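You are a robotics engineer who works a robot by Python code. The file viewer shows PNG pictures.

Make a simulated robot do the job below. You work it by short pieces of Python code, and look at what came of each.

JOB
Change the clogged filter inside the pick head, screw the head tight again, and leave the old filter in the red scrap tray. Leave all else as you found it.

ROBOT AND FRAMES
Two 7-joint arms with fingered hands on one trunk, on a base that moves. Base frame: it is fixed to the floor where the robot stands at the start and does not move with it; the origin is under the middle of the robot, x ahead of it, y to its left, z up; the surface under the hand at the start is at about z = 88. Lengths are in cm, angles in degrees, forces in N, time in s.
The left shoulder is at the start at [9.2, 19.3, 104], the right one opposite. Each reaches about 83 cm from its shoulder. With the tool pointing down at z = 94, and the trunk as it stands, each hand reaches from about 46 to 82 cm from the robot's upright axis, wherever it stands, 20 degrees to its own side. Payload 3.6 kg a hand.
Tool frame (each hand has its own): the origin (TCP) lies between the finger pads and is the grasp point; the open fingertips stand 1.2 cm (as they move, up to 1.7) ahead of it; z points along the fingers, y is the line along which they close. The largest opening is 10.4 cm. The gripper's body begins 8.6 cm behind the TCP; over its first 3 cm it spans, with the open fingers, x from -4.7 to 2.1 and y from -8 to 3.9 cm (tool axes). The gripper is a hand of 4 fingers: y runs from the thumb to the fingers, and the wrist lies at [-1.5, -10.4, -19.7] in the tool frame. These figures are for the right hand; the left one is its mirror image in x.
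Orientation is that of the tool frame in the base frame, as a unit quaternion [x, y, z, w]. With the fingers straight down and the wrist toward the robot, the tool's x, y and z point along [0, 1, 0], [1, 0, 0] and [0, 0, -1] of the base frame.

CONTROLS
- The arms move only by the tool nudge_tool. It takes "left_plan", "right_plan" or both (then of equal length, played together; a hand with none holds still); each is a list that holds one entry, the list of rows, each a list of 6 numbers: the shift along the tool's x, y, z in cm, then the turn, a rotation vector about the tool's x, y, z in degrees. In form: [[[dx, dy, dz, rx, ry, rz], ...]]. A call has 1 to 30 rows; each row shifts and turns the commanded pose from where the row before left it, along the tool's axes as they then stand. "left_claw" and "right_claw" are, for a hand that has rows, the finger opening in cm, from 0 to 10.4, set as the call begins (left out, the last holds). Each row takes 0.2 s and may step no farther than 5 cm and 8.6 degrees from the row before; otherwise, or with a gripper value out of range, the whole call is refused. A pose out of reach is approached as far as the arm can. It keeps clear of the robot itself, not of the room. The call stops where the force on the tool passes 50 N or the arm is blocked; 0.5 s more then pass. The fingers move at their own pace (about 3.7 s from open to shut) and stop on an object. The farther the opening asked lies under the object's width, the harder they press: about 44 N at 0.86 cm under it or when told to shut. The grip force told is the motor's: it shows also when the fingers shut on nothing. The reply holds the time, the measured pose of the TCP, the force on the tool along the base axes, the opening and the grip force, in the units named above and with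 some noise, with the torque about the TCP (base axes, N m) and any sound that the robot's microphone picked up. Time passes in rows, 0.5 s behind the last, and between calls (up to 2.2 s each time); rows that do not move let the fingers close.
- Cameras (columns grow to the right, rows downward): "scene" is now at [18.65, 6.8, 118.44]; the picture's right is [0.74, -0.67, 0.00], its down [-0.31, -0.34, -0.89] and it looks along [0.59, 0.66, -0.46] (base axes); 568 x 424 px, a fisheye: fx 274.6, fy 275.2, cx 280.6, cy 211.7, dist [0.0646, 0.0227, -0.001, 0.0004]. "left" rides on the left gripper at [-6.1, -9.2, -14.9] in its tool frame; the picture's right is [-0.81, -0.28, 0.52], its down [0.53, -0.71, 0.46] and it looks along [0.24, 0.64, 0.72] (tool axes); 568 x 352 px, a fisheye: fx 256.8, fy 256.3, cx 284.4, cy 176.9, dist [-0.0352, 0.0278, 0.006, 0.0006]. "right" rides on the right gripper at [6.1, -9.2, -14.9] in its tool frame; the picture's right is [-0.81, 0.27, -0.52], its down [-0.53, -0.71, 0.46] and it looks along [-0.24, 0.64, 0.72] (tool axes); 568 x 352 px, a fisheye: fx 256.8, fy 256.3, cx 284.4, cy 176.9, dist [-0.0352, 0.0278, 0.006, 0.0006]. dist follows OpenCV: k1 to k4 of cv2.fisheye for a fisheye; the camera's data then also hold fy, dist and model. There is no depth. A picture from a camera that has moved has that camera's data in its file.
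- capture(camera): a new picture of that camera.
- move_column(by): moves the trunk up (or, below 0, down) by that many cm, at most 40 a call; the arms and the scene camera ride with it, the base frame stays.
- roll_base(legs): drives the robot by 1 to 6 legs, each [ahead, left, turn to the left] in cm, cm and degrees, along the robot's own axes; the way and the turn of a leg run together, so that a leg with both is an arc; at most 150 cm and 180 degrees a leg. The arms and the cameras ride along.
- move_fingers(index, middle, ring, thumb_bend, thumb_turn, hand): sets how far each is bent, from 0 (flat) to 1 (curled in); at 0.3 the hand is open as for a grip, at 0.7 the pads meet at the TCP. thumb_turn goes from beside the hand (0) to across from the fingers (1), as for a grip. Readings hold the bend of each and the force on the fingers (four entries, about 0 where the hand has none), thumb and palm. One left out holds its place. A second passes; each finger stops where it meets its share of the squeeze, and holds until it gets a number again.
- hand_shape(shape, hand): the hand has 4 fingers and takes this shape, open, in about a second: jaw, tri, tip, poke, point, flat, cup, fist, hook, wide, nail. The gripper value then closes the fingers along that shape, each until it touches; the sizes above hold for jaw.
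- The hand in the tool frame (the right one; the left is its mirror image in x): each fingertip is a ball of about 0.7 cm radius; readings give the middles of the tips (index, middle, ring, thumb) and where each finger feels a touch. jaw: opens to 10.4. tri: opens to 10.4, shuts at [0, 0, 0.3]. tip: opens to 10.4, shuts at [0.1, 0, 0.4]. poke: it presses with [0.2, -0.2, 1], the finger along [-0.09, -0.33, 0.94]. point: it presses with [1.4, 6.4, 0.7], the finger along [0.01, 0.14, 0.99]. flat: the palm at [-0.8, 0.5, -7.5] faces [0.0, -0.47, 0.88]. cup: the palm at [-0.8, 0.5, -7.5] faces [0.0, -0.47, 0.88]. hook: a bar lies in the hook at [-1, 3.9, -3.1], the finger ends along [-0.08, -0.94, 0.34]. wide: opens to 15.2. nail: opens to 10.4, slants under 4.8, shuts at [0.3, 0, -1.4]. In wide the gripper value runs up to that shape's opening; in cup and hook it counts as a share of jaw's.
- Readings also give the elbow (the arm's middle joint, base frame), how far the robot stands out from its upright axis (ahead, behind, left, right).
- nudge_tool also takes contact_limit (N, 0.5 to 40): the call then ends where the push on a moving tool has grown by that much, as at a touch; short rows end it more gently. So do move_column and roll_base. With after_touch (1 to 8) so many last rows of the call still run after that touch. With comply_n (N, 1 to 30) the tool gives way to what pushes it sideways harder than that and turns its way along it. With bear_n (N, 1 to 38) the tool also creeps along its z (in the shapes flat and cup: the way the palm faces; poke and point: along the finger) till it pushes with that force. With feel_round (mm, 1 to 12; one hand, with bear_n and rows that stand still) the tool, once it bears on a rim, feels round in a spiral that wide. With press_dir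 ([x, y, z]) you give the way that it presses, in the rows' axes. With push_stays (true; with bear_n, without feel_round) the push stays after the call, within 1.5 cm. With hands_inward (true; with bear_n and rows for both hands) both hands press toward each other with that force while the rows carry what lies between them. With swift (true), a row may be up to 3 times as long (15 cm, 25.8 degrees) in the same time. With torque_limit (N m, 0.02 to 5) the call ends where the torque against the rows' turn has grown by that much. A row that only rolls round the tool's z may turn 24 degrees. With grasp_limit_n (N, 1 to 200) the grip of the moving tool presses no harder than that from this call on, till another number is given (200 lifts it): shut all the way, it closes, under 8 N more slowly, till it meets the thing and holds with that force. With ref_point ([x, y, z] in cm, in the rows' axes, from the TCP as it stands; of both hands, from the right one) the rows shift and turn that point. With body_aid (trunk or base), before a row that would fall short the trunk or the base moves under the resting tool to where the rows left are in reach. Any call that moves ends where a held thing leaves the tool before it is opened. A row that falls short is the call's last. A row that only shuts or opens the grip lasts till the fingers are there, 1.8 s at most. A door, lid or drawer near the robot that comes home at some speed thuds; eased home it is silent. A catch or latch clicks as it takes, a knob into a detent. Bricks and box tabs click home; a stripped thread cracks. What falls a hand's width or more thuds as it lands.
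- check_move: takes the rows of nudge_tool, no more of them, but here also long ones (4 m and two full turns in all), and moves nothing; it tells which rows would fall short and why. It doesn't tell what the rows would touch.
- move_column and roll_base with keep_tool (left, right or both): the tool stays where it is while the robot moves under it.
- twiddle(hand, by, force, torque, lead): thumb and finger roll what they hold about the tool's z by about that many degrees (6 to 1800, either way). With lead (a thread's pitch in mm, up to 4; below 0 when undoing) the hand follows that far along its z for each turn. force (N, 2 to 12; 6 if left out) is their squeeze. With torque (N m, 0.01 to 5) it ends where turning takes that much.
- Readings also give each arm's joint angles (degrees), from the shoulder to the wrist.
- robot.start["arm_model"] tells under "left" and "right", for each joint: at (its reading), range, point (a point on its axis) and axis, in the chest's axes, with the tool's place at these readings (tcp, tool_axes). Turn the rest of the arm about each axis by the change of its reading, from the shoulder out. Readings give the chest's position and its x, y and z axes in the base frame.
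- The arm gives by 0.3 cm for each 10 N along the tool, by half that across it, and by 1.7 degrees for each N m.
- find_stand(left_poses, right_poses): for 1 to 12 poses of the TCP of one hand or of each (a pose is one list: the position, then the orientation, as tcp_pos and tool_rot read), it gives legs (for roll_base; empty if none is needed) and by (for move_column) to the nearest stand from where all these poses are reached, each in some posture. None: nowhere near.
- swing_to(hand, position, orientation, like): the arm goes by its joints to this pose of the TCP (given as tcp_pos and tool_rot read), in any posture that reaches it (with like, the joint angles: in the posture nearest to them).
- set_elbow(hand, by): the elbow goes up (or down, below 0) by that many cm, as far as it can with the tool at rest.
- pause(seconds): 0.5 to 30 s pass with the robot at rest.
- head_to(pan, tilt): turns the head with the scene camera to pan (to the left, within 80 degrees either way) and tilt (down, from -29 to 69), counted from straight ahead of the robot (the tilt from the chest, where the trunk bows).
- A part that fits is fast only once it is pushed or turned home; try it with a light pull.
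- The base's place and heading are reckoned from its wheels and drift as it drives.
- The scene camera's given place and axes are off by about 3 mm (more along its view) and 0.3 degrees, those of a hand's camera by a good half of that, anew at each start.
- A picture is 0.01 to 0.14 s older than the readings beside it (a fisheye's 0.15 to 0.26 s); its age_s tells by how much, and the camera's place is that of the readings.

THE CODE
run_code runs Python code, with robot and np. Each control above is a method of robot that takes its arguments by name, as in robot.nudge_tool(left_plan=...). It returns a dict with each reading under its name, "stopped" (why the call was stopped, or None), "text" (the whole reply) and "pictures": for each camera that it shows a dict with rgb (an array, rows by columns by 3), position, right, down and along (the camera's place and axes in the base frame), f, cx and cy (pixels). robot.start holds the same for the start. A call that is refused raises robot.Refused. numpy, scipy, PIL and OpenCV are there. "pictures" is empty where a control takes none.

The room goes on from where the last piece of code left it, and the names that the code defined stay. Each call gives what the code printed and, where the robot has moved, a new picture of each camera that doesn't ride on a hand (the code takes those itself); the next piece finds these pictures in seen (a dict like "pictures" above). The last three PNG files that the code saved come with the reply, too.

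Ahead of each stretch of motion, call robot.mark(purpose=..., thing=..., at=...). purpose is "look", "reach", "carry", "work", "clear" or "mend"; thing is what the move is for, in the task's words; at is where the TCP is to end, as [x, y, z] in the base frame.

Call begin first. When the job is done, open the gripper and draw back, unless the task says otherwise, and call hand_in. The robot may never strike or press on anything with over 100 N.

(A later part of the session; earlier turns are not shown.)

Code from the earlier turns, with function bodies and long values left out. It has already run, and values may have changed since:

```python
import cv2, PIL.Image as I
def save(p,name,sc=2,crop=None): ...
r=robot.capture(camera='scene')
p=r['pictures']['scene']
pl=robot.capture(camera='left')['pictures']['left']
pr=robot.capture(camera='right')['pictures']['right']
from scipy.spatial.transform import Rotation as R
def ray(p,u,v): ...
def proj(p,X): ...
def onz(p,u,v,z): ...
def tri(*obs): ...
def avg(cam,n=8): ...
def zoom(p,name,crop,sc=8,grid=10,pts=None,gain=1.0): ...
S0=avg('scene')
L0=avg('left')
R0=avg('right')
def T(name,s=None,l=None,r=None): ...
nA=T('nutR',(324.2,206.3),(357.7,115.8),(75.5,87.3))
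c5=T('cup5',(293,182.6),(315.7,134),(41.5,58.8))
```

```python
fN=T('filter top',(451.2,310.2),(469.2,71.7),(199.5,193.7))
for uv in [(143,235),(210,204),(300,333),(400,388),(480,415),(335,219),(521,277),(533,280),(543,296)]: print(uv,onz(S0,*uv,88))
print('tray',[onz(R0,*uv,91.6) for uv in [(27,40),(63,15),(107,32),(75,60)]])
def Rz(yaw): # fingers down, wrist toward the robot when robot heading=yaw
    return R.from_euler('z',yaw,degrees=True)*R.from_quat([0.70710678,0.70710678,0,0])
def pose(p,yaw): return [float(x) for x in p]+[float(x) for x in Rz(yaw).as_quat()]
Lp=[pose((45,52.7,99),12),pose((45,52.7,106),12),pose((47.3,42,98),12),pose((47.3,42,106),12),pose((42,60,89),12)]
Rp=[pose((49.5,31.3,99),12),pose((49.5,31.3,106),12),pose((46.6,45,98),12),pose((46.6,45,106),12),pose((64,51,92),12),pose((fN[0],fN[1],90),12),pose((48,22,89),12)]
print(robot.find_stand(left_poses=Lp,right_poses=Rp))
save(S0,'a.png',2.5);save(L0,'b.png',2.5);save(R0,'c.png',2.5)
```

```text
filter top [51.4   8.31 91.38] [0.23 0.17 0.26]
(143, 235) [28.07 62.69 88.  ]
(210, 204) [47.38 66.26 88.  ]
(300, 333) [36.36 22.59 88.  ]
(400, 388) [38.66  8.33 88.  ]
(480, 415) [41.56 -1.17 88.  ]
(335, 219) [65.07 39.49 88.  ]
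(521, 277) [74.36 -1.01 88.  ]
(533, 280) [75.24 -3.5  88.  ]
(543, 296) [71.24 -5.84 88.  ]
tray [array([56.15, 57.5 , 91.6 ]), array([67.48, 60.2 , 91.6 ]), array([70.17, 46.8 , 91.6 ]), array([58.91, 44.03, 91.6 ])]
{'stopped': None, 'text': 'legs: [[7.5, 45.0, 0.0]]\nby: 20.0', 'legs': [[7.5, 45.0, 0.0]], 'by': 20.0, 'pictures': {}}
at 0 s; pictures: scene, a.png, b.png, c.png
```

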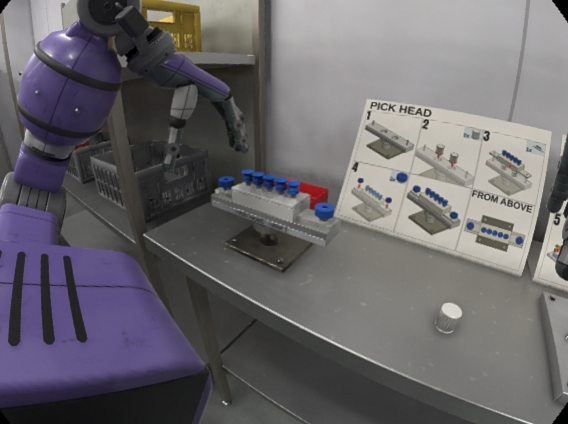

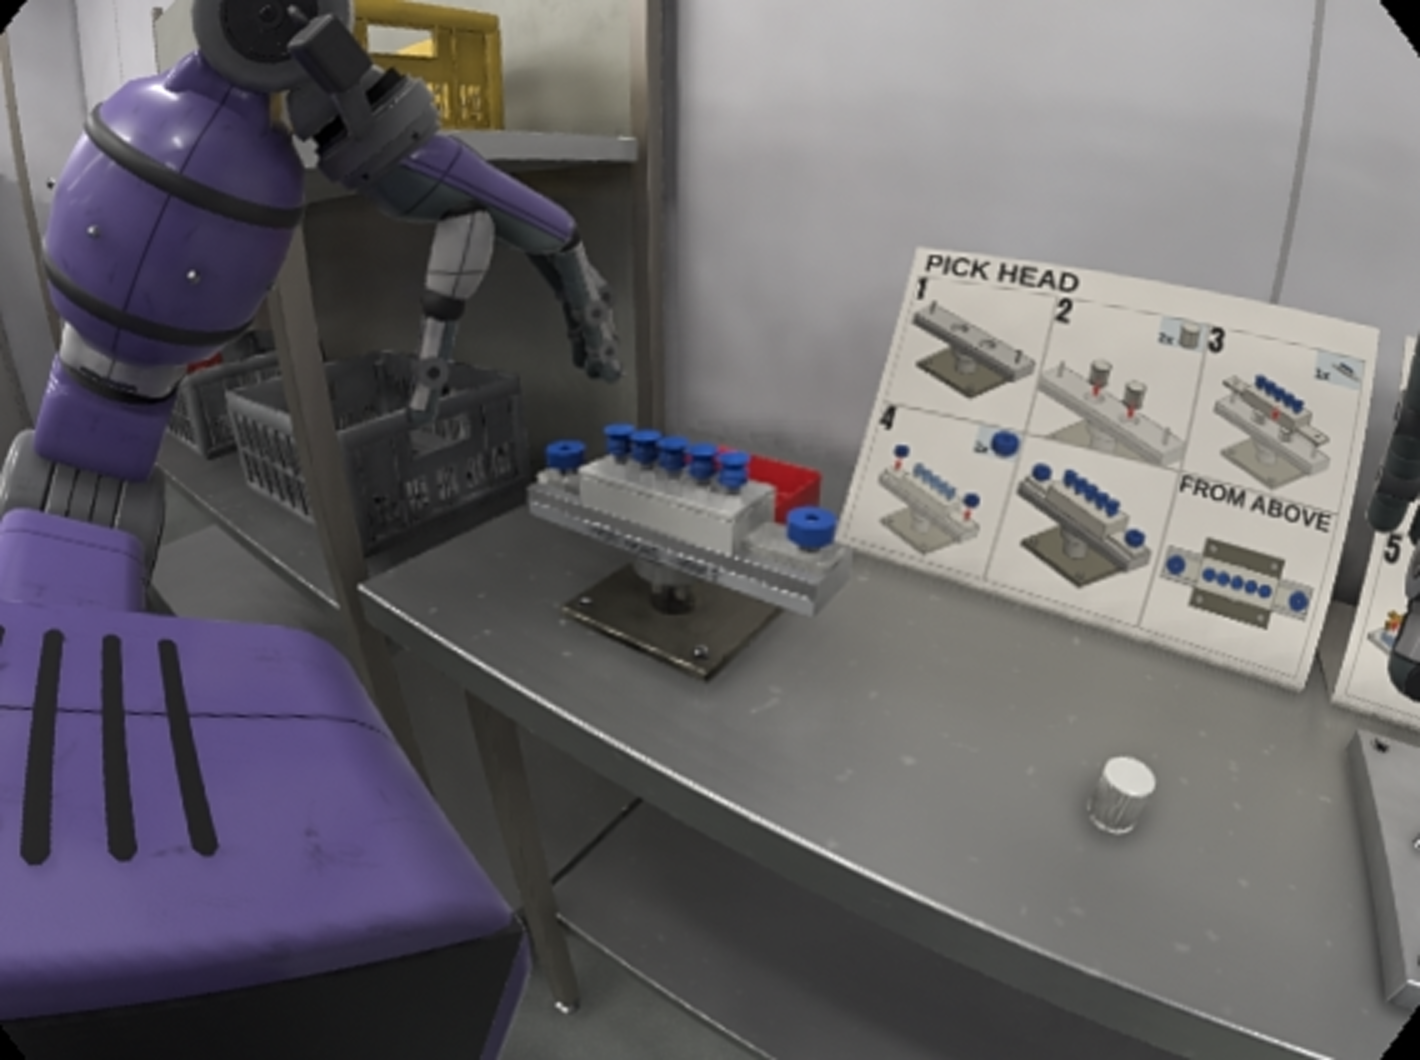

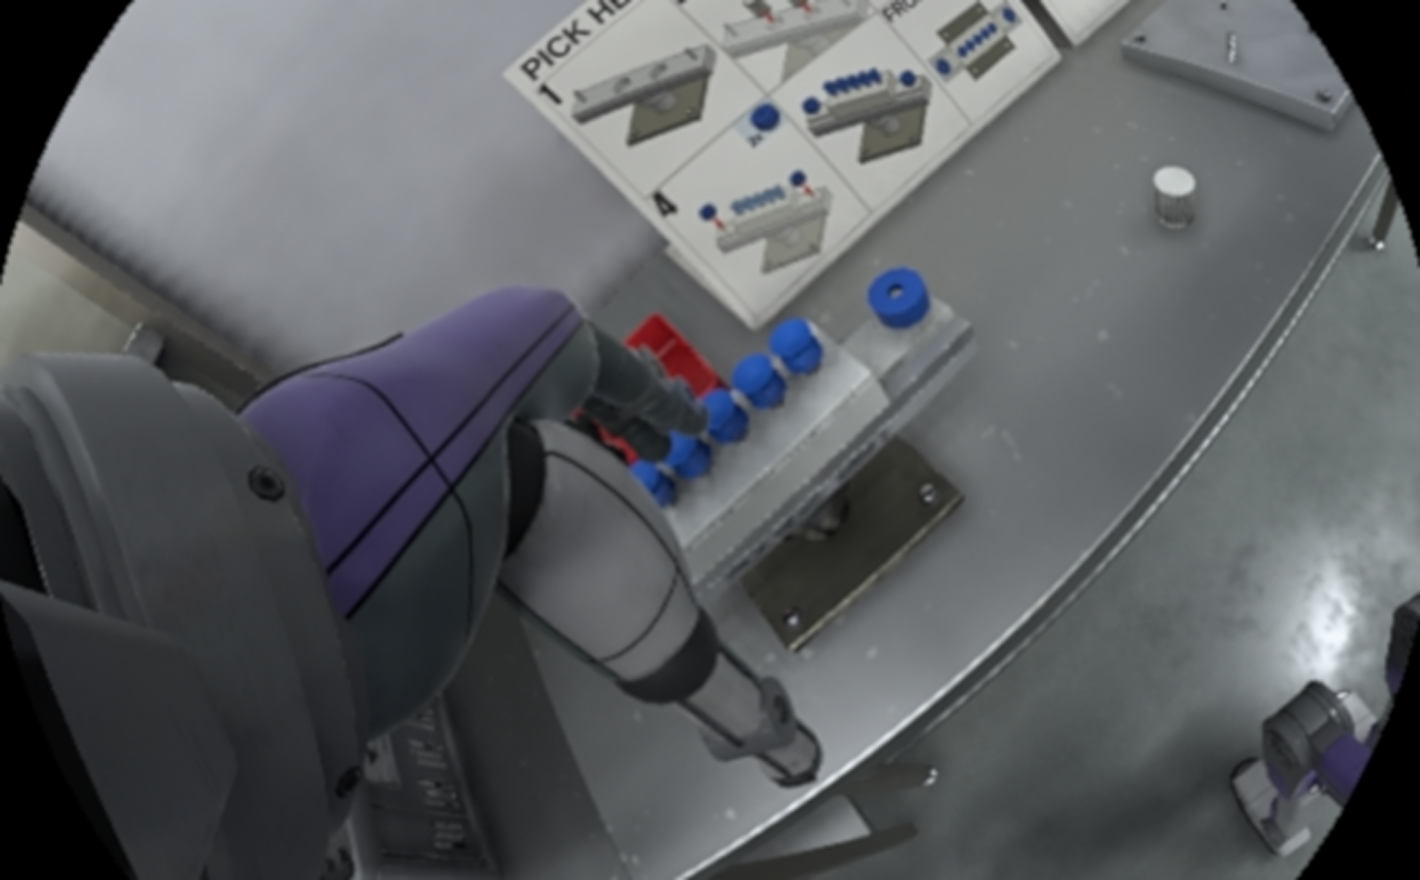

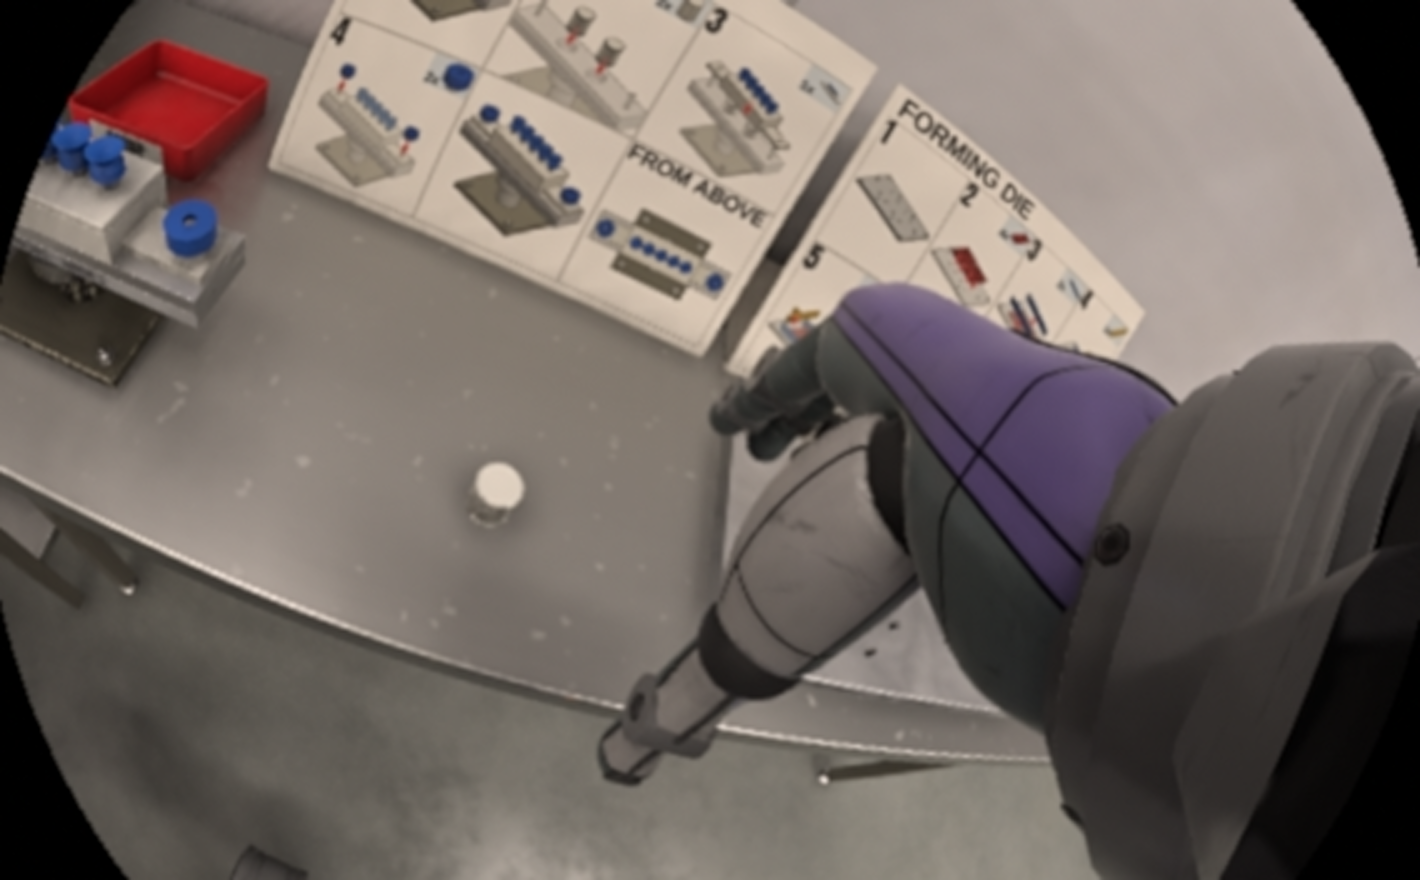

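```python
from scipy.optimize import least_squares
AM=robot.start['arm_model']
def fk(h,q,chest):
    m=AM[h];Rm=np.eye(3);t=np.zeros(3);pts=[]
    for i in range(7):
        a=np.array(m['axis'][i]);a=a/np.linalg.norm(a);p=np.array(m['point'][i])
        pts.append(Rm@p+t)
        th=np.radians(q[i]-m['at'][i]);K=np.array([[0,-a[2],a[1]],[a[2],0,-a[0]],[-a[1],a[0],0]])
        Ri=np.eye(3)+np.sin(th)*K+(1-np.cos(th))*K@K
        t=Rm@(p-Ri@p)+t;Rm=Rm@Ri
    cp,cA=chest
    P=cp+cA.T@(Rm@np.array(m['tcp'])+t);Ro=cA.T@Rm@np.array(m['tool_axes']).T
    return P,Ro,[cp+cA.T@p for p in pts]
def chest_of(r): return np.array(r['chest position']),np.array(r['chest axes'])
def ik(h,P,Ro,chest,q0,w=0.02):
    rg=np.array(AM[h]['range']);mid=rg.mean(1);hw=(rg[:,1]-rg[:,0])/2
    def f(q):
        p,Rr,_=fk(h,q,chest)
        return np.r_[p-P,20*R.from_matrix(Ro.T@Rr).as_rotvec(),w*10*((q-mid)/hw)**3]
    s=least_squares(f,np.clip(q0,rg[:,0]+.5,rg[:,1]-.5),bounds=(rg[:,0],rg[:,1]),max_nfev=80)
    return s.x,np.linalg.norm(s.fun[:6]),np.min(hw-abs(s.x-mid))
st=robot.start
for h in ['left','right']: print(fk(h,st[h+'_joint angles'],chest_of(st))[:2])
C=np.array([47.3,42.0,0]);yaw0=12
U=np.array([np.cos(np.radians(12)),np.sin(np.radians(12)),0]);V=np.array([-U[1],U[0],0]);Z=np.array([0,0,1.])
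def W(u,v,z): return C+u*U+v*V+z*Z
def uv(P): P=np.array(P)-C;return np.stack([P@U,P@V,P[...,2]],-1)
print(uv(fN),uv([63.2,52.1,90]),uv([0,0,0]),uv(st['left_tcp_pos']),uv(st['right_tcp_pos']))
def mkchest(u,v,hd,z,pitch,x=7.9):
    Rr=R.from_euler('z',hd,degrees=True)
    return W(u,v,0)+Rr.apply([x,0,z]),(Rr*R.from_euler('y',pitch,degrees=True)).as_matrix().T
LT=[(0,11,98.5),(0,11,106),(0,0,98),(0,0,106),(-6,19,89),(-8,16,108)]
RT=[(0,-11,98.5),(0,-11,106),(0,3,99),(0,3,106),(17,6,92),(-3,-34,90),(-4,-20,89)]
for (u,v,hd,z,pi) in [(-55,-8,12,105,36),(-55,-8,12,125,36),(-55,-8,12,125,15),(-50,-8,12,125,15),(-55,-31,0,125,20)]:
    ch=mkchest(u,v,hd,z,pi);print(u,v,hd,z,pi)
    for h,TT in (('left',LT),('right',RT)):
        for t in TT:
            q,e,mg=ik(h,W(*t),Rz(12).as_matrix(),ch,np.array([60,60,60,90,90,-80,0])*(1 if h=='left' else np.array([1,1,-1,1,-1,-1,-1])))
            print(' ',h,t,q.round(),round(e,2),round(mg),uv(fk(h,q,ch)[2][3]))
```

```text
(array([ 35.27,  41.57, 108.51]), array([[ 0.,  1., -0.],
       [ 1., -0.,  0.],
       [ 0., -0., -1.]]))
(array([ 41.98,   2.3 , 110.75]), array([[ 0.,  1.,  0.],
       [ 1., -0., -0.],
       [-0.,  0., -1.]]))
[ -2.99 -33.8   91.38] [17.65  6.57 90.  ] [-55.   -31.25   0.  ] [-11.82   2.14 108.68] [-13.57 -37.66 110.85]
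-55 -8 12 105 36
  left (0, 11, 98.5) [134.  54. -72. 113.  72. -91.  56.] 0.0 24 [-25.32  34.94 107.6 ]
  left (0, 11, 106) [ -6. 131.  68. 105.  94. -76.  53.] 0.0 16 [-29.81  33.18 119.81]
  left (0, 0, 98) [139.  37. -80. 111.  71. -92.  71.] 0.0 23 [-19.79  27.92 110.48]
  left (0, 0, 106) [-13. 146.  78. 102.  91. -80.  67.] 0.0 1 [-24.42  26.47 121.34]
  left (-6, 19, 89) [110.  77. -61. 130.  66. -79.  52.] 0.0 14 [-35.84  41.04 102.45]
  left (-8, 16, 108) [ 17. 120.  53. 116. 102. -77.  50.] 0.0 27 [-38.19  37.16 119.89]
  right (0, -11, 98.5) [ 144.   29.  -85.  106. -107.   91. -103.] 0.0 24 [-18.29 -39.87 112.98]
  right (0, -11, 106) [ 151.   26.  -80.   98. -101.   96. -110.] 0.0 19 [-19.08 -38.51 116.4 ]
  right (0, 3, 99) [ 147.    4.  -88.   87. -106.   90.  -98.] 0.0 23 [-16.32 -26.64 115.28]
  right (0, 3, 106) [ 153.    2.  -83.   78. -101.   94. -105.] 0.0 17 [-17.76 -25.52 118.34]
  right (17, 6, 92) [ 134.  -23.  -90.   17. -109.   67. -136.] 0.87 0 [-18.19 -12.39 107.85]
  right (-3, -34, 90) [ 120.   71.  -71.  123. -113.   79. -128.] 0.0 21 [-32.93 -55.97 103.47]
  right (-4, -20, 89) [ 132.   49.  -86.  127. -118.   86. -102.] 0.0 17 [-23.07 -49.03 106.27]
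-55 -8 12 125 36
  left (0, 11, 98.5) [102.  57. -71. 119.  45. -76.  62.] 0.0 25 [-27.46  35.86 116.64]
  left (0, 11, 106) [117.  58. -75. 120.  57. -80.  62.] 0.0 24 [-26.59  36.14 121.48]
  left (0, 0, 98) [112.  39. -86. 116.  43. -82.  78.] 0.0 28 [-20.16  28.76 117.96]
  left (0, 0, 106) [125.  40. -85. 117.  55. -86.  77.] 0.0 27 [-19.58  28.89 123.65]
  left (-6, 19, 89) [ 48.  61. -29. 123.  33. -67.  47.] 0.0 21 [-39.54  37.95 108.52]
  left (-8, 16, 108) [112.  75. -65. 136.  63. -81.  60.] 0.0 8 [-34.89  40.71 122.38]
  right (0, -11, 98.5) [ 125.   30. -100.  112. -132.   78.  -90.] 0.0 32 [-16.99 -40.29 123.01]
  right (0, -11, 106) [ 133.   31.  -94.  113. -122.   83.  -95.] 0.0 31 [-17.3  -40.6  126.99]
  right (0, 3, 99) [ 129.    4. -103.   93. -125.   79.  -84.] 0.0 27 [-14.17 -26.55 124.82]
  right (0, 3, 106) [ 136.    5.  -98.   94. -118.   83.  -88.] 0.0 28 [-14.55 -26.98 128.86]
  right (17, 6, 92) [ 112.  -23.  -91.   15. -127.   50. -127.] 1.44 0 [-18.68 -12.39 117.3 ]
  right (-3, -34, 90) [  93.   69.  -79.  118. -143.   57. -117.] 0.0 21 [-33.44 -55.27 116.58]
  right (-4, -20, 89) [ 106.   47.  -97.  120. -151.   73.  -94.] 0.0 13 [-23.61 -48.11 115.5 ]
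-55 -8 12 125 15
  left (0, 11, 98.5) [ 64.  52. -52. 120.  40. -83.  55.] 0.01 24 [-28.22  34.49 112.04]
  left (0, 11, 106) [ 93.  58. -74. 121.  56. -81.  62.] 0.0 23 [-26.47  36.23 121.5 ]
  left (0, 0, 98) [ 78.  37. -71. 116.  36. -89.  71.] 0.01 26 [-21.14  28.05 113.42]
  left (0, 0, 106) [109.  40. -92. 118.  56. -82.  81.] 0.0 26 [-19.41  29.02 126.2 ]
  left (-6, 19, 89) [ 26.  61. -29. 122.  32. -66.  47.] 0.0 22 [-39.54  37.94 109.05]
  left (-8, 16, 108) [ 97.  76. -74. 137.  63. -79.  62.] 0.0 7 [-35.03  40.9  123.87]
  right (0, -11, 98.5) [ 108.   29. -105.  112. -131.   75.  -87.] 0.0 32 [-16.52 -39.94 125.17]
  right (0, -11, 106) [ 117.   30. -102.  114. -120.   78.  -91.] 0.0 30 [-17.22 -40.32 130.01]
  right (0, 3, 99) [ 111.    3. -107.   93. -123.   76.  -81.] 0.0 26 [-13.93 -26.11 126.69]
  right (0, 3, 106) [ 119.    4. -103.   94. -114.   78.  -84.] 0.0 27 [-14.63 -26.56 131.5 ]
  right (17, 6, 92) [  91.  -23.  -91.   16. -128.   50. -127.] 1.35 0 [-18.45 -12.39 117.63]
  right (-3, -34, 90) [  71.   69.  -79.  118. -145.   57. -116.] 0.0 19 [-33.28 -55.28 117.03]
  right (-4, -20, 89) [  85.   47.  -99.  120. -152.   72.  -92.] 0.0 12 [-23.22 -48.05 116.22]
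-50 -8 12 125 15
  left (0, 11, 98.5) [ 66.  60. -58. 131.  40. -83.  64.] 0.0 13 [-25.4   36.98 114.37]
  left (0, 11, 106) [101.  64. -83. 132.  57. -80.  70.] 0.0 12 [-23.92  38.04 123.73]
  left (0, 0, 98) [ 96.  42. -94. 127.  41. -85.  89.] 0.0 17 [-15.36  29.92 120.19]
  left (0, 0, 106) [112.  42. -95. 129.  57. -85.  89.] 0.0 15 [-15.23  29.99 127.42]
  left (-6, 19, 89) [  8.  61. -15. 132.  28. -67.  47.] 0.01 12 [-39.3   38.25 108.6 ]
  left (-8, 16, 108) [107.  82. -83. 144.  67. -78.  64.] 0.92 0 [-33.23  41.81 125.09]
  right (0, -11, 98.5) [ 110.   30. -108.  123. -133.   80.  -78.] 0.0 21 [-11.74 -40.36 125.96]
  right (0, -11, 106) [ 120.   31. -103.  124. -120.   81.  -82.] 0.0 20 [-12.73 -40.84 131.16]
  right (0, 3, 99) [ 113.    3. -108.  104. -123.   80.  -71.] 0.0 26 [ -9.07 -25.86 128.07]
  right (0, 3, 106) [ 122.    4. -104.  105. -113.   81.  -75.] 0.0 27 [-10.07 -26.47 133.17]
  right (17, 6, 92) [  95.  -13. -103.   43. -125.   59. -108.] 0.0 10 [-10.96 -17.46 118.76]
  right (-3, -34, 90) [  56.   74.  -67.  128. -150.   59. -113.] 0.0 14 [-32.05 -56.53 116.76]
  right (-4, -20, 89) [  83.   50. -100.  130. -157.   78.  -88.] 0.0 7 [-19.66 -49.17 115.45]
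-55 -31 0 125 20
  left (0, 11, 98.5) [ -9.  65.  39. 105.  64. -66.  11.] 0.0 39 [-38.85  15.   113.24]
  left (0, 11, 106) [-11.  71.  49. 106.  70. -74.  13.] 0.0 38 [-37.64  15.89 116.42]
  left (0, 0, 98) [ -6.  75.  22. 119.  54. -63.  40.] 0.0 25 [-35.64  15.72 117.  ]
  left (0, 0, 106) [ -7.  79.  36. 121.  64. -73.  38.] 0.0 23 [-34.71  16.05 119.62]
  left (-6, 19, 89) [-10.  48.  45.  93.  64. -62. -15.] 0.0 51 [-43.86  11.47 106.51]
  left (-8, 16, 108) [-22.  60.  72. 110.  75. -83.   1.] 0.0 32 [-43.71  15.23 113.78]
  right (0, -11, 98.5) [  98.  -23.  -90.   67. -139.   79.  -99.] 1.99 0 [-19.96 -42.93 118.54]
  right (0, -11, 106) [ 112.  -23.  -90.   68. -125.   79.  -98.] 1.95 0 [-19.38 -43.05 125.31]
  right (0, 3, 99) [  93.  -23.  -90.   70. -146.   63.  -93.] 11.48 0 [-20.51 -42.81 116.38]
  right (0, 3, 106) [ 107.  -23.  -90.   72. -133.   64.  -91.] 11.45 0 [-19.4  -43.05 122.95]
  right (17, 6, 92) [  87.  -23.  -90.   49. -156.   39.  -99.] 19.77 0 [-21.56 -42.59 113.42]
  right (-3, -34, 90) [ 103.   12. -109.  102. -141.   70.  -85.] 0.0 23 [-20.16 -61.93 119.44]
  right (-4, -20, 89) [  98.  -12. -108.   83. -139.   75.  -83.] 0.0 11 [-19.08 -48.8  117.18]
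at 0 s; pictures: none, as the robot has not moved
```

```python
LT=[(-11.8,2.1,108.7,-12),(0,11,98.5,0),(0,11,104,0),(-8,16,89,0),(0,3,99,0),(0,-3,99,0),(17,6,91,0),(17,6,105,0),(-3,-34,90,-35),(-3,-34,100,-35)]
RT=[(-13.6,-37.7,110.8,-12),(0,-11,98.5,0),(0,-11,104,0),(-5,-20,89,0),(0,1,98,0),(0,1,106,0),(-2,-58,106,-15)]
for (u,v,hd,z,pi) in [(-57,-14,12,120,25),(-57,-17,12,120,25),(-57,-14,6,120,25),(-57,-16,12,125,20)]:
    ch=mkchest(u,v,hd,z,pi);print(u,v,hd,z,pi)
    for h,TT in (('left',LT),('right',RT)):
        for t in TT:
            q,e,mg=ik(h,W(*t[:3]),Rz(12+t[3]).as_matrix(),ch,np.array([30,50,0,110,50,-80,30]) if h=='left' else np.array([120,30,-90,110,-120,80,-90]))
            print(' ',h,t,q.round(),round(e,2),round(mg),uv(fk(h,q,ch)[2][3]))
```

```text
-57 -14 12 120 25
  left (-11.8, 2.1, 108.7, -12) [121.  64. -75. 138.  75. -84.  62.] 0.0 6 [-31.39  32.15 121.62]
  left (0, 11, 98.5, 0) [ 94.  63. -65. 114.  55. -74.  50.] 0.0 30 [-31.55  31.91 114.27]
  left (0, 11, 104, 0) [109.  64. -74. 113.  64. -76.  50.] 0.0 31 [-31.06  32.05 118.2 ]
  left (-8, 16, 89, 0) [ 51.  76. -41. 125.  43. -60.  52.] 0.0 19 [-41.23  35.09 111.73]
  left (0, 3, 99, 0) [104.  53. -77. 116.  53. -79.  63.] 0.0 28 [-26.46  28.42 115.76]
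  left (0, -3, 99, 0) [111.  44. -86. 114.  53. -80.  73.] 0.0 30 [-22.74  24.68 117.74]
  left (17, 6, 91, 0) [ 91.  28. -57.  62.  44. -64.  29.] 0.0 51 [-20.47  17.66 108.72]
  left (17, 6, 105, 0) [109.  30. -65.  63.  57. -74.  29.] 0.0 41 [-19.06  18.72 117.25]
  left (-3, -34, 90, -35) [ 97.  -2. -86.  81.  43. -67.  52.] 0.0 21 [-17.66   1.31 109.77]
  left (-3, -34, 100, -35) [112.  -1. -86.  84.  58. -70.  54.] 0.0 22 [-16.2    1.58 117.94]
  right (-13.6, -37.7, 110.8, -12) [ 128.   73.  -76.  140. -103.   96. -104.] 0.0 4 [-35.86 -62.24 122.59]
  right (0, -11, 98.5, 0) [ 124.   18. -102.  102. -121.   77.  -90.] 0.0 38 [-17.01 -40.26 123.17]
  right (0, -11, 104, 0) [ 129.   19.  -98.  101. -115.   80.  -93.] 0.0 35 [-17.61 -40.44 126.2 ]
  right (-5, -20, 89, 0) [ 109.   36. -104.  119. -141.   77.  -86.] 0.0 23 [-20.46 -49.11 115.83]
  right (0, 1, 98, 0) [ 122.   -4. -102.   81. -118.   78.  -89.] 0.0 19 [-16.52 -28.39 122.58]
  right (0, 1, 106, 0) [ 131.   -3.  -97.   80. -110.   81.  -94.] 0.0 20 [-17.41 -28.55 127.35]
  right (-2, -58, 106, -15) [ 107.   81.  -70.  102. -110.   73. -144.] 0.0 28 [-39.81 -63.69 119.2 ]
-57 -17 12 120 25
  left (-11.8, 2.1, 108.7, -12) [117.  70. -70. 137.  76. -83.  55.] 0.0 7 [-34.16  30.67 120.62]
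  left (0, 11, 98.5, 0) [ 88.  66. -59. 112.  57. -72.  45.] 0.0 32 [-33.25  29.76 113.81]
  left (0, 11, 104, 0) [106.  67. -71. 112.  65. -75.  45.] 0.0 32 [-32.75  29.99 117.87]
  left (-8, 16, 89, 0) [ 40.  79. -30. 122.  47. -56.  47.] 0.0 22 [-42.86  32.56 112.53]
  left (0, 3, 99, 0) [101.  57. -73. 116.  54. -77.  59.] 0.0 28 [-28.39  26.94 115.25]
  left (0, -3, 99, 0) [108.  48. -82. 115.  53. -80.  68.] 0.0 29 [-24.56  23.68 116.61]
  left (17, 6, 91, 0) [ 87.  28. -48.  61.  41. -65.  22.] 0.0 50 [-21.19  15.08 107.49]
  left (17, 6, 105, 0) [107.  32. -62.  62.  57. -74.  25.] 0.0 41 [-19.66  16.85 116.78]
  left (-3, -34, 90, -35) [ 96.   4. -85.  87.  43. -68.  52.] 0.0 27 [-17.52   1.34 109.42]
  left (-3, -34, 100, -35) [112.   4. -85.  90.  58. -71.  54.] 0.0 27 [-15.99   1.6  117.74]
  right (-13.6, -37.7, 110.8, -12) [ 133.   67.  -81.  141. -103.   97.  -97.] 0.0 3 [-33.16 -63.77 124.24]
  right (0, -11, 98.5, 0) [ 124.   13. -102.   98. -120.   77.  -88.] 0.0 36 [-16.51 -40.32 123.44]
  right (0, -11, 104, 0) [ 130.   13.  -99.   97. -114.   80.  -92.] 0.0 35 [-17.13 -40.53 126.52]
  right (-5, -20, 89, 0) [ 112.   29. -107.  116. -139.   77.  -82.] 0.0 25 [-18.81 -49.12 116.72]
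  right (0, 1, 98, 0) [ 121.   -9. -101.   74. -118.   78.  -90.] 0.0 14 [-17.09 -28.35 121.98]
  right (0, 1, 106, 0) [ 130.   -9.  -97.   73. -110.   81.  -95.] 0.0 14 [-17.94 -28.44 126.87]
  right (-2, -58, 106, -15) [ 109.   80.  -72.  106. -112.   75. -138.] 0.0 34 [-38.97 -66.47 119.26]
-57 -14 6 120 25
  left (-11.8, 2.1, 108.7, -12) [118.  74. -69. 141.  76. -86.  61.] 0.0 3 [-31.08  32.   120.7 ]
  left (0, 11, 98.5, 0) [ 81.  72. -52. 118.  56. -74.  50.] 0.0 26 [-31.58  31.81 113.96]
  left (0, 11, 104, 0) [104.  74. -69. 118.  64. -77.  50.] 0.0 26 [-31.06  32.01 118.08]
  left (-8, 16, 89, 0) [  1.  84.   5. 128.  43. -54.  57.] 0.0 16 [-40.64  34.88 115.29]
  left (0, 3, 99, 0) [ 98.  62. -71. 121.  53. -80.  63.] 0.0 23 [-26.12  28.58 115.23]
  left (0, -3, 99, 0) [107.  53. -81. 119.  52. -83.  73.] 0.0 25 [-22.03  24.93 116.57]
  left (17, 6, 91, 0) [ 80.  33. -39.  69.  36. -70.  25.] 0.0 45 [-20.27  16.96 105.39]
  left (17, 6, 105, 0) [102.  39. -55.  71.  52. -79.  29.] 0.0 36 [-18.13  19.14 115.07]
  left (-3, -34, 90, -35) [ 97.   7. -85.  88.  42. -69.  56.] 0.0 30 [-15.59   1.75 109.58]
  left (-3, -34, 100, -35) [112.   7. -86.  90.  57. -73.  58.] 0.0 30 [-14.1    1.9  117.88]
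  right (-13.6, -37.7, 110.8, -12) [ 131.   64.  -81.  136. -104.   93. -103.] 0.0 8 [-36.6  -62.35 124.21]
  right (0, -11, 98.5, 0) [ 123.   10. -101.   96. -120.   75.  -93.] 0.0 33 [-18.77 -39.8  123.07]
  right (0, -11, 104, 0) [ 129.   10.  -98.   95. -114.   78.  -96.] 0.0 33 [-19.36 -39.93 126.18]
  right (-5, -20, 89, 0) [ 111.   27. -105.  114. -139.   74.  -87.] 0.0 25 [-21.74 -48.71 116.33]
  right (0, 1, 98, 0) [ 121.  -12. -100.   74. -119.   76.  -94.] 0.0 11 [-18.74 -27.96 121.65]
  right (0, 1, 106, 0) [ 130.  -12.  -95.   72. -110.   79.  -98.] 0.0 11 [-19.57 -27.96 126.66]
  right (-2, -58, 106, -15) [ 115.   72.  -78.   98. -110.   72. -143.] 0.0 29 [-39.86 -64.03 119.81]
-57 -16 12 125 20
  left (-11.8, 2.1, 108.7, -12) [106.  70. -75. 140.  66. -78.  60.] 0.0 4 [-33.9   31.62 124.08]
  left (0, 11, 98.5, 0) [ 74.  64. -57. 112.  50. -69.  47.] 0.0 32 [-33.31  30.12 116.12]
  left (0, 11, 104, 0) [ 94.  67. -71. 113.  58. -70.  49.] 0.0 31 [-32.69  30.82 121.03]
  left (-8, 16, 89, 0) [ 31.  72. -31. 119.  38. -54.  47.] 0.0 25 [-42.7   32.44 113.83]
  left (0, 3, 99, 0) [ 88.  55. -73. 115.  46. -74.  61.] 0.0 29 [-28.28  27.26 117.48]
  left (0, -3, 99, 0) [ 96.  47. -84. 114.  45. -77.  71.] 0.0 30 [-24.27  23.93 119.06]
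  left (17, 6, 91, 0) [ 81.  28. -57.  56.  44. -56.  26.] 0.0 51 [-21.2   15.6  111.96]
  left (17, 6, 105, 0) [ 95.  32. -58.  64.  51. -71.  27.] 0.0 44 [-19.9   17.46 118.51]
  left (-3, -34, 90, -35) [ 83.   1. -84.  81.  36. -65.  49.] 0.0 24 [-19.14   0.89 110.63]
  left (-3, -34, 100, -35) [100.   2. -87.  87.  50. -69.  54.] 0.0 25 [-16.39   1.59 119.01]
  right (-13.6, -37.7, 110.8, -12) [ 122.   71.  -86.  144. -112.   92.  -96.] 0.15 0 [-34.47 -63.75 127.14]
  right (0, -11, 98.5, 0) [ 114.   14. -106.   98. -127.   74.  -85.] 0.0 37 [-16.25 -39.84 125.75]
  right (0, -11, 104, 0) [ 120.   14. -103.  100. -120.   76.  -88.] 0.0 37 [-16.67 -40.23 129.23]
  right (-5, -20, 89, 0) [ 100.   30. -108.  113. -147.   74.  -81.] 0.0 17 [-19.47 -48.52 118.31]
  right (0, 1, 98, 0) [ 111.   -8. -104.   76. -124.   75.  -87.] 0.0 15 [-16.73 -28.04 124.07]
  right (0, 1, 106, 0) [ 121.   -7. -100.   77. -114.   78.  -91.] 0.0 16 [-17.08 -28.43 129.49]
  right (-2, -58, 106, -15) [  97.   82.  -73.  106. -115.   66. -137.] 0.0 35 [-39.91 -65.72 123.53]
at 0 s; pictures: none, as the robot has not moved
```

```python
from scipy.spatial.transform import Slerp
from scipy.interpolate import CubicSpline, PchipInterpolator
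last=dict(robot.start)
def upd(r,show=('left','right')):
    global last
    last.update({k:v for k,v in r.items()})
    print('t',r.get('t'),'stopped:',r['stopped'])
    known=set(robot.start.keys())
    for k in r:
        if k not in known: print('  ',k,':',r[k])
    for h in show:
        P=np.array(r[h+'_tcp_pos']);Rr=R.from_quat(r[h+'_tool_rot'])
        print(' ',h,'pos',P,'uv',uv(P),'rot',(Rr*Rz(0).inv()).as_euler('xyz',degrees=True),'F',r[h+'_wrist_force'],'T',r[h+'_wrist_torque'],'open',r[h+'_opening'],'grip',r[h+'_grasp_force'])
        print('     ff',r[h+'_finger forces'],'tips',r[h+'_fingertips'],'q',r[h+'_joint angles'],'elbow',uv(r[h+'_elbow']))
    return r
robot.mark(purpose='reach',thing='pick head thumb nuts',at=[45.0,52.7,104.0])
r=upd(robot.move_column(by=17,keep_tool='both'))
print(r['text'])
```

```text
t 3.2 stopped: None
  left pos [ 35.24  41.59 108.55] uv [-11.88   2.11 108.55] rot [-0.08  0.08 -0.  ] F [0.2, 0.0, 0.1] T [0.03, 0.0, 0.0] open 10.37 grip 0.1
     ff [0.1, 0.0, 0.0, 0.0, 0.1, 0.0] tips [[-0.59, 5.83, 0.32], [1.07, 5.89, 0.42], [2.75, 6.04, -0.03], [0.01, -5.81, 0.17]] q [-6.8, 66.4, 63.6, 128.9, 79.4, -90.4, 17.3] elbow [-42.75  16.04 111.47]
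  right pos [ 41.97   2.39 110.86] uv [-13.45 -37.64 110.86] rot [ 0.08 -0.08 -0.  ] F [0.3, -0.2, -0.8] T [-0.04, -0.01, -0.02] open 10.36 grip 0.1
     ff [0.0, 0.0, 0.1, 0.1, 0.0, 0.0] tips [[0.57, 5.84, 0.26], [-1.13, 5.79, 0.38], [-2.7, 5.93, 0.04], [0.02, -5.81, 0.21]] q [126.9, 20.8, -81.7, 122.9, -110.1, 101.5, -81.6] elbow [-26.08 -65.72 127.52]
t: 3.2
left_tcp_pos: [35.24, 41.59, 108.55]
left_tool_rot: [0.707, 0.707, -0.001, 0.0]
left_wrist_force: [0.2, 0.0, 0.1]
left_wrist_torque: [0.03, 0.0, 0.0]
left_opening: 10.37
left_grasp_force: 0.1
left_shape: jaw
left_bend: [0.3, 0.3, 0.3, 0.3, 0.97]
left_finger forces: [0.1, 0.0, 0.0, 0.0, 0.1, 0.0]
left_fingertips: [[-0.59, 5.83, 0.32], [1.07, 5.89, 0.42], [2.75, 6.04, -0.03], [0.01, -5.81, 0.17]]
left_joint angles: [-6.8, 66.4, 63.6, 128.9, 79.4, -90.4, 17.3]
left_elbow: [2.15, 48.8, 111.47]
right_tcp_pos: [41.97, 2.39, 110.86]
right_tool_rot: [0.707, 0.707, 0.001, 0.0]
right_wrist_force: [0.3, -0.2, -0.8]
right_wrist_torque: [-0.04, -0.01, -0.02]
right_opening: 10.36
right_grasp_force: 0.1
right_shape: jaw
right_bend: [0.3, 0.3, 0.3, 0.3, 0.97]
right_finger forces: [0.0, 0.0, 0.1, 0.1, 0.0, 0.0]
right_fingertips: [[0.57, 5.84, 0.26], [-1.13, 5.79, 0.38], [-2.7, 5.93, 0.04], [0.02, -5.81, 0.21]]
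right_joint angles: [126.9, 20.8, -81.7, 122.9, -110.1, 101.5, -81.6]
right_elbow: [35.45, -27.71, 127.52]
trunk travel left (down, up): [-43.8, 9.8]
robot x, y, heading: [-0.31, -0.1, 0.1]
stands out: [49.6, 26.0, 55.4, 33.7]
chest position: [4.32, 0.05, 121.58]
chest axes: [[0.9091, 0.0, -0.4166], [0.0, 1.0, 0.0], [0.4166, 0.0, 0.9091]]
head pan, tilt: [48.0, 27.3]
at 3 s; pictures: scene
```

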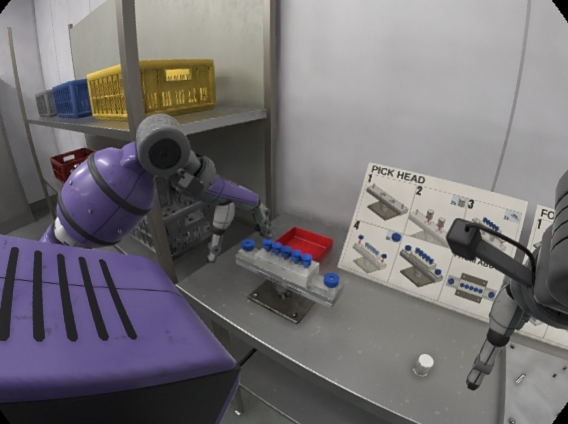

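```python
S1=avg('scene');L1=avg('left');R1=avg('right')
print(S1['position'])
save(S1,'a.png',2.5)
# post: vertical line, intersect in plan view
def plan_x(a,b):
    (o1,d1),(o2,d2)=ray(*a),ray(*b)
    s=np.linalg.solve(np.c_[d1[:2],-d2[:2]],(o2-o1)[:2]);return o1+s[0]*d1,o2+s[1]*d2
for z in [(S0,125,170),(S1,130,60),(S1,160,250)]:
    o,d=ray(*z);print([uv(o+d*(vv-uv(o)[1])/(d@V)) for vv in (26,30,34)])
print(uv(tri((S0,254,57),(S1,266,111))[0]))
print(uv(tri((S0,143,235),(S1,176,287))[0]))
zoom(S1,'b.png',(225,215,355,335),8)
```

```text
[ 14.25   6.8  135.65]
[array([-14.3 ,  26.  , 102.68]), array([-12.75,  30.  , 101.52]), array([-11.2 ,  34.  , 100.37])]
[array([-14.37,  26.  , 141.05]), array([-12.49,  30.  , 141.46]), array([-10.6 ,  34.  , 141.86])]
[array([-15.31,  26.  ,  98.92]), array([-13.49,  30.  ,  96.18]), array([-11.68,  34.  ,  93.44])]
[ 32.07  30.52 125.19]
[-15.1   22.99  88.71]
at 3 s; pictures: a.png, b.png
```

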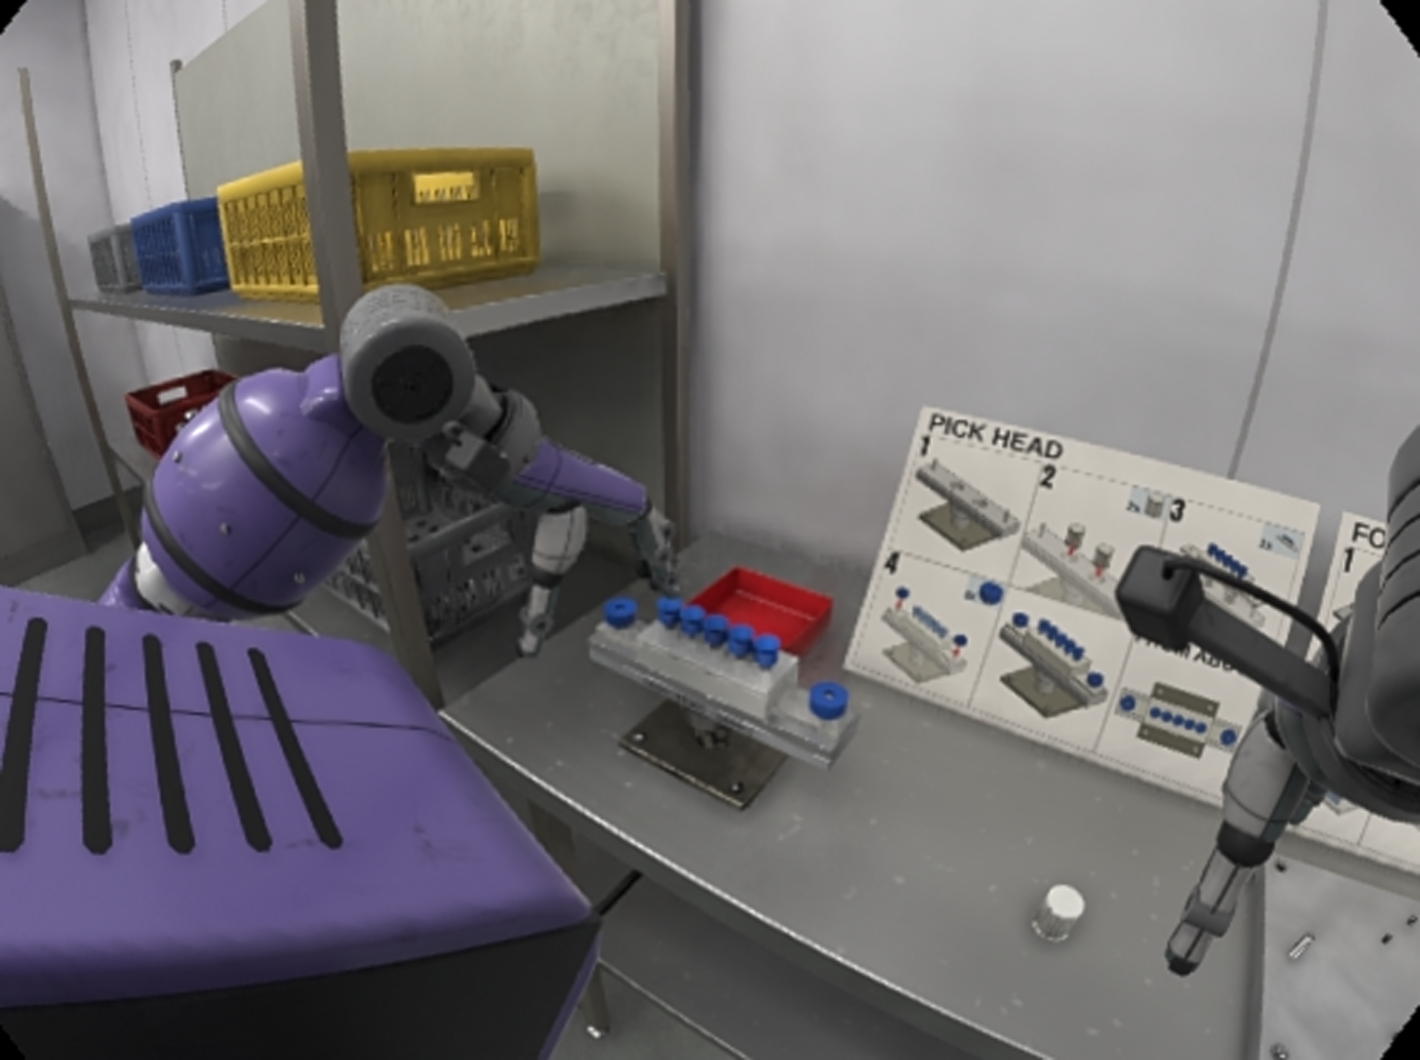

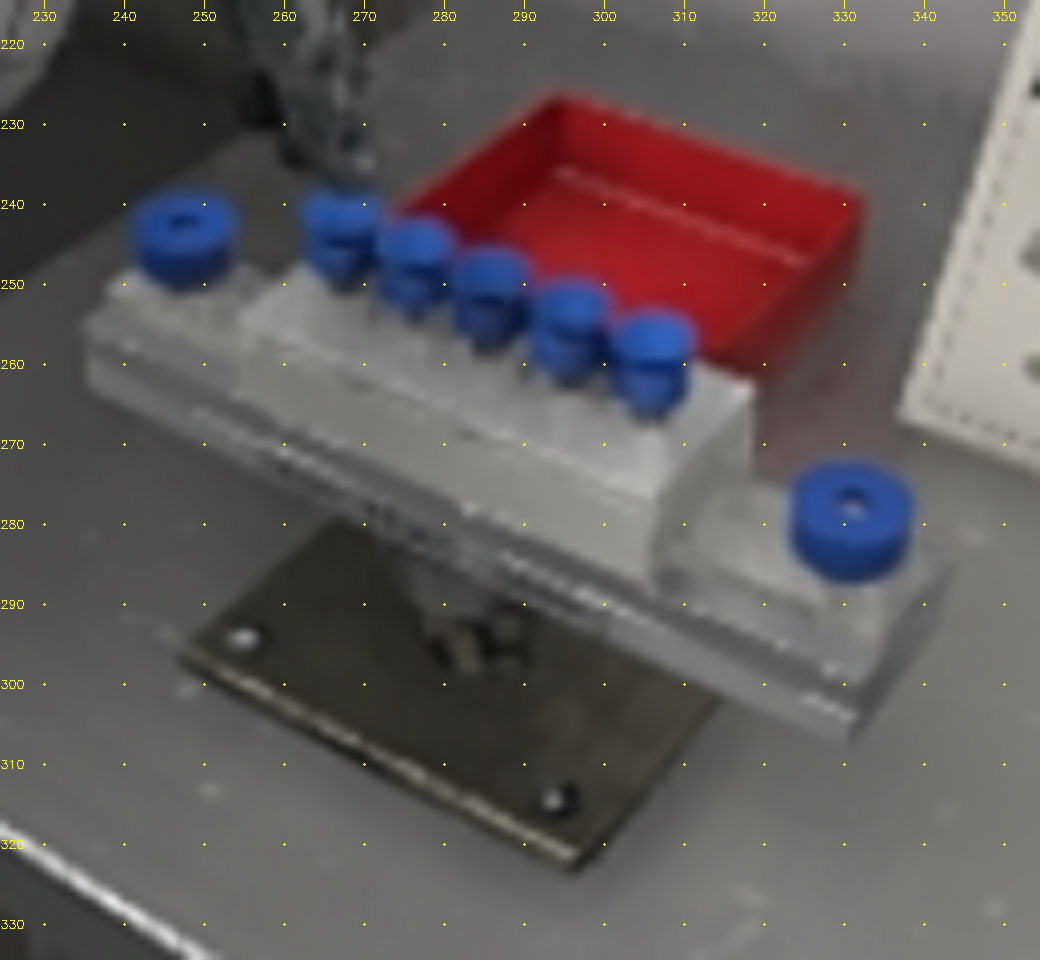

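```python
def cur(h): return np.array(last[h+'_tcp_pos'],float),R.from_quat(last[h+'_tool_rot'])
CAMT={}
def path(P0,R0_,wps,n,ease=True):
    # wps: list of (pos,Rot); smooth path through them
    Ps=np.array([P0]+[w[0] for w in wps]);Rs=R.concatenate([R0_]+[w[1] for w in wps])
    d=np.linalg.norm(np.diff(Ps,axis=0),axis=1)+0.2*np.degrees((Rs[:-1].inv()*Rs[1:]).magnitude())+1e-4
    s=np.r_[0,np.cumsum(d)];s/=s[-1]
    t=np.arange(1,n+1)/n
    if ease: t=0.25*t+0.75*(3*t**2-2*t**3)
    t=np.clip(t,0,1)
    return PchipInterpolator(s,Ps)(t),Slerp(s,Rs)(t)
def rows_of(P0,R0_,Ps,Rs):
    out=[]
    for i in range(len(Ps)):
        out.append([float(x) for x in np.r_[R0_.inv().apply(Ps[i]-P0),(R0_.inv()*Rs[i]).as_rotvec(degrees=True)]]);P0,R0_=Ps[i],Rs[i]
    return out
def plan(h,wps,n,ease=True,hold=0,pre=0,start=None):
    P0,R0_=start or cur(h);Ps,Rs=path(P0,R0_,wps,n,ease)
    return [[[0.]*6]*pre+rows_of(P0,R0_,Ps,Rs)+[[0.]*6]*hold]
def go(n,left=None,right=None,ease=True,hold=0,pre=0,check=False,**kw):
    a={}
    if left: a['left_plan']=plan('left',left,n,ease,hold,pre)
    if right: a['right_plan']=plan('right',right,n,ease,hold,pre)
    if check: print(robot.check_move(**a)['text']);return
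    return upd(robot.nudge_tool(**a,**kw),show=[h for h,w in (('left',left),('right',right)) if w])
def still(h,n,**kw): return upd(robot.nudge_tool(**{h+'_plan':[[[0.]*6]*n]},**kw),show=[h])
robot.mark(purpose='reach',thing='left thumb nut of the pick head',at=list(W(0,11,104)))
upd(robot.hand_shape(shape='tip',hand='left'),['left'])
go(8,left=[(W(0,11,104),Rz(12))],check=True)
go(8,left=[(W(0,11,104),Rz(12))],left_claw=5.5)
L2=avg('left');S2=avg('scene');R2=avg('right')
save(L2,'a.png',2.5);save(R2,'b.png',2)
```

```text
t 4.2 stopped: None
  left pos [ 35.24  41.58 108.62] uv [-11.88   2.1  108.62] rot [0. 0. 0.] F [-0.1, -0.2, 0.0] T [0.03, -0.01, 0.0] open 9.77 grip 0.0
     ff [0.0, 0.0, 0.0, 0.0, 0.0, 0.0] tips [[0.02, 5.81, 0.17], [0.93, -0.28, -4.61], [2.53, -0.69, -5.13], [0.01, -5.81, 0.17]] q [-6.8, 66.5, 63.7, 128.9, 79.4, -90.4, 17.3] elbow [-42.75  16.04 111.47]
every row is in reach
left fingertips at the last pose, as now bent (base frame): [[50.7, 54.0, 103.8], [44.5, 53.6, 108.6], [43.9, 55.1, 109.2], [39.3, 51.6, 103.8]]
t 6.3 stopped: None
   left joints allow a turn about the tool's z of : [100.0, -170.0]
  left pos [ 45.16  52.63 103.99] uv [  0.12  10.84 103.99] rot [ 0.09  0.07 11.93] F [0.2, -0.2, -0.1] T [0.02, 0.0, 0.0] open 5.36 grip 0.0
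     ff [0.0, 0.0, 0.1, 0.0, 0.0, 0.0] tips [[-0.01, 3.42, 0.42], [0.88, -0.41, -4.72], [2.52, -0.8, -5.64], [-0.06, -3.62, 0.37]] q [-7.3, 81.2, 44.8, 98.8, 74.9, -67.8, 15.3] elbow [-38.3   16.78 117.27]
at 6 s; pictures: scene, a.png, b.png
```

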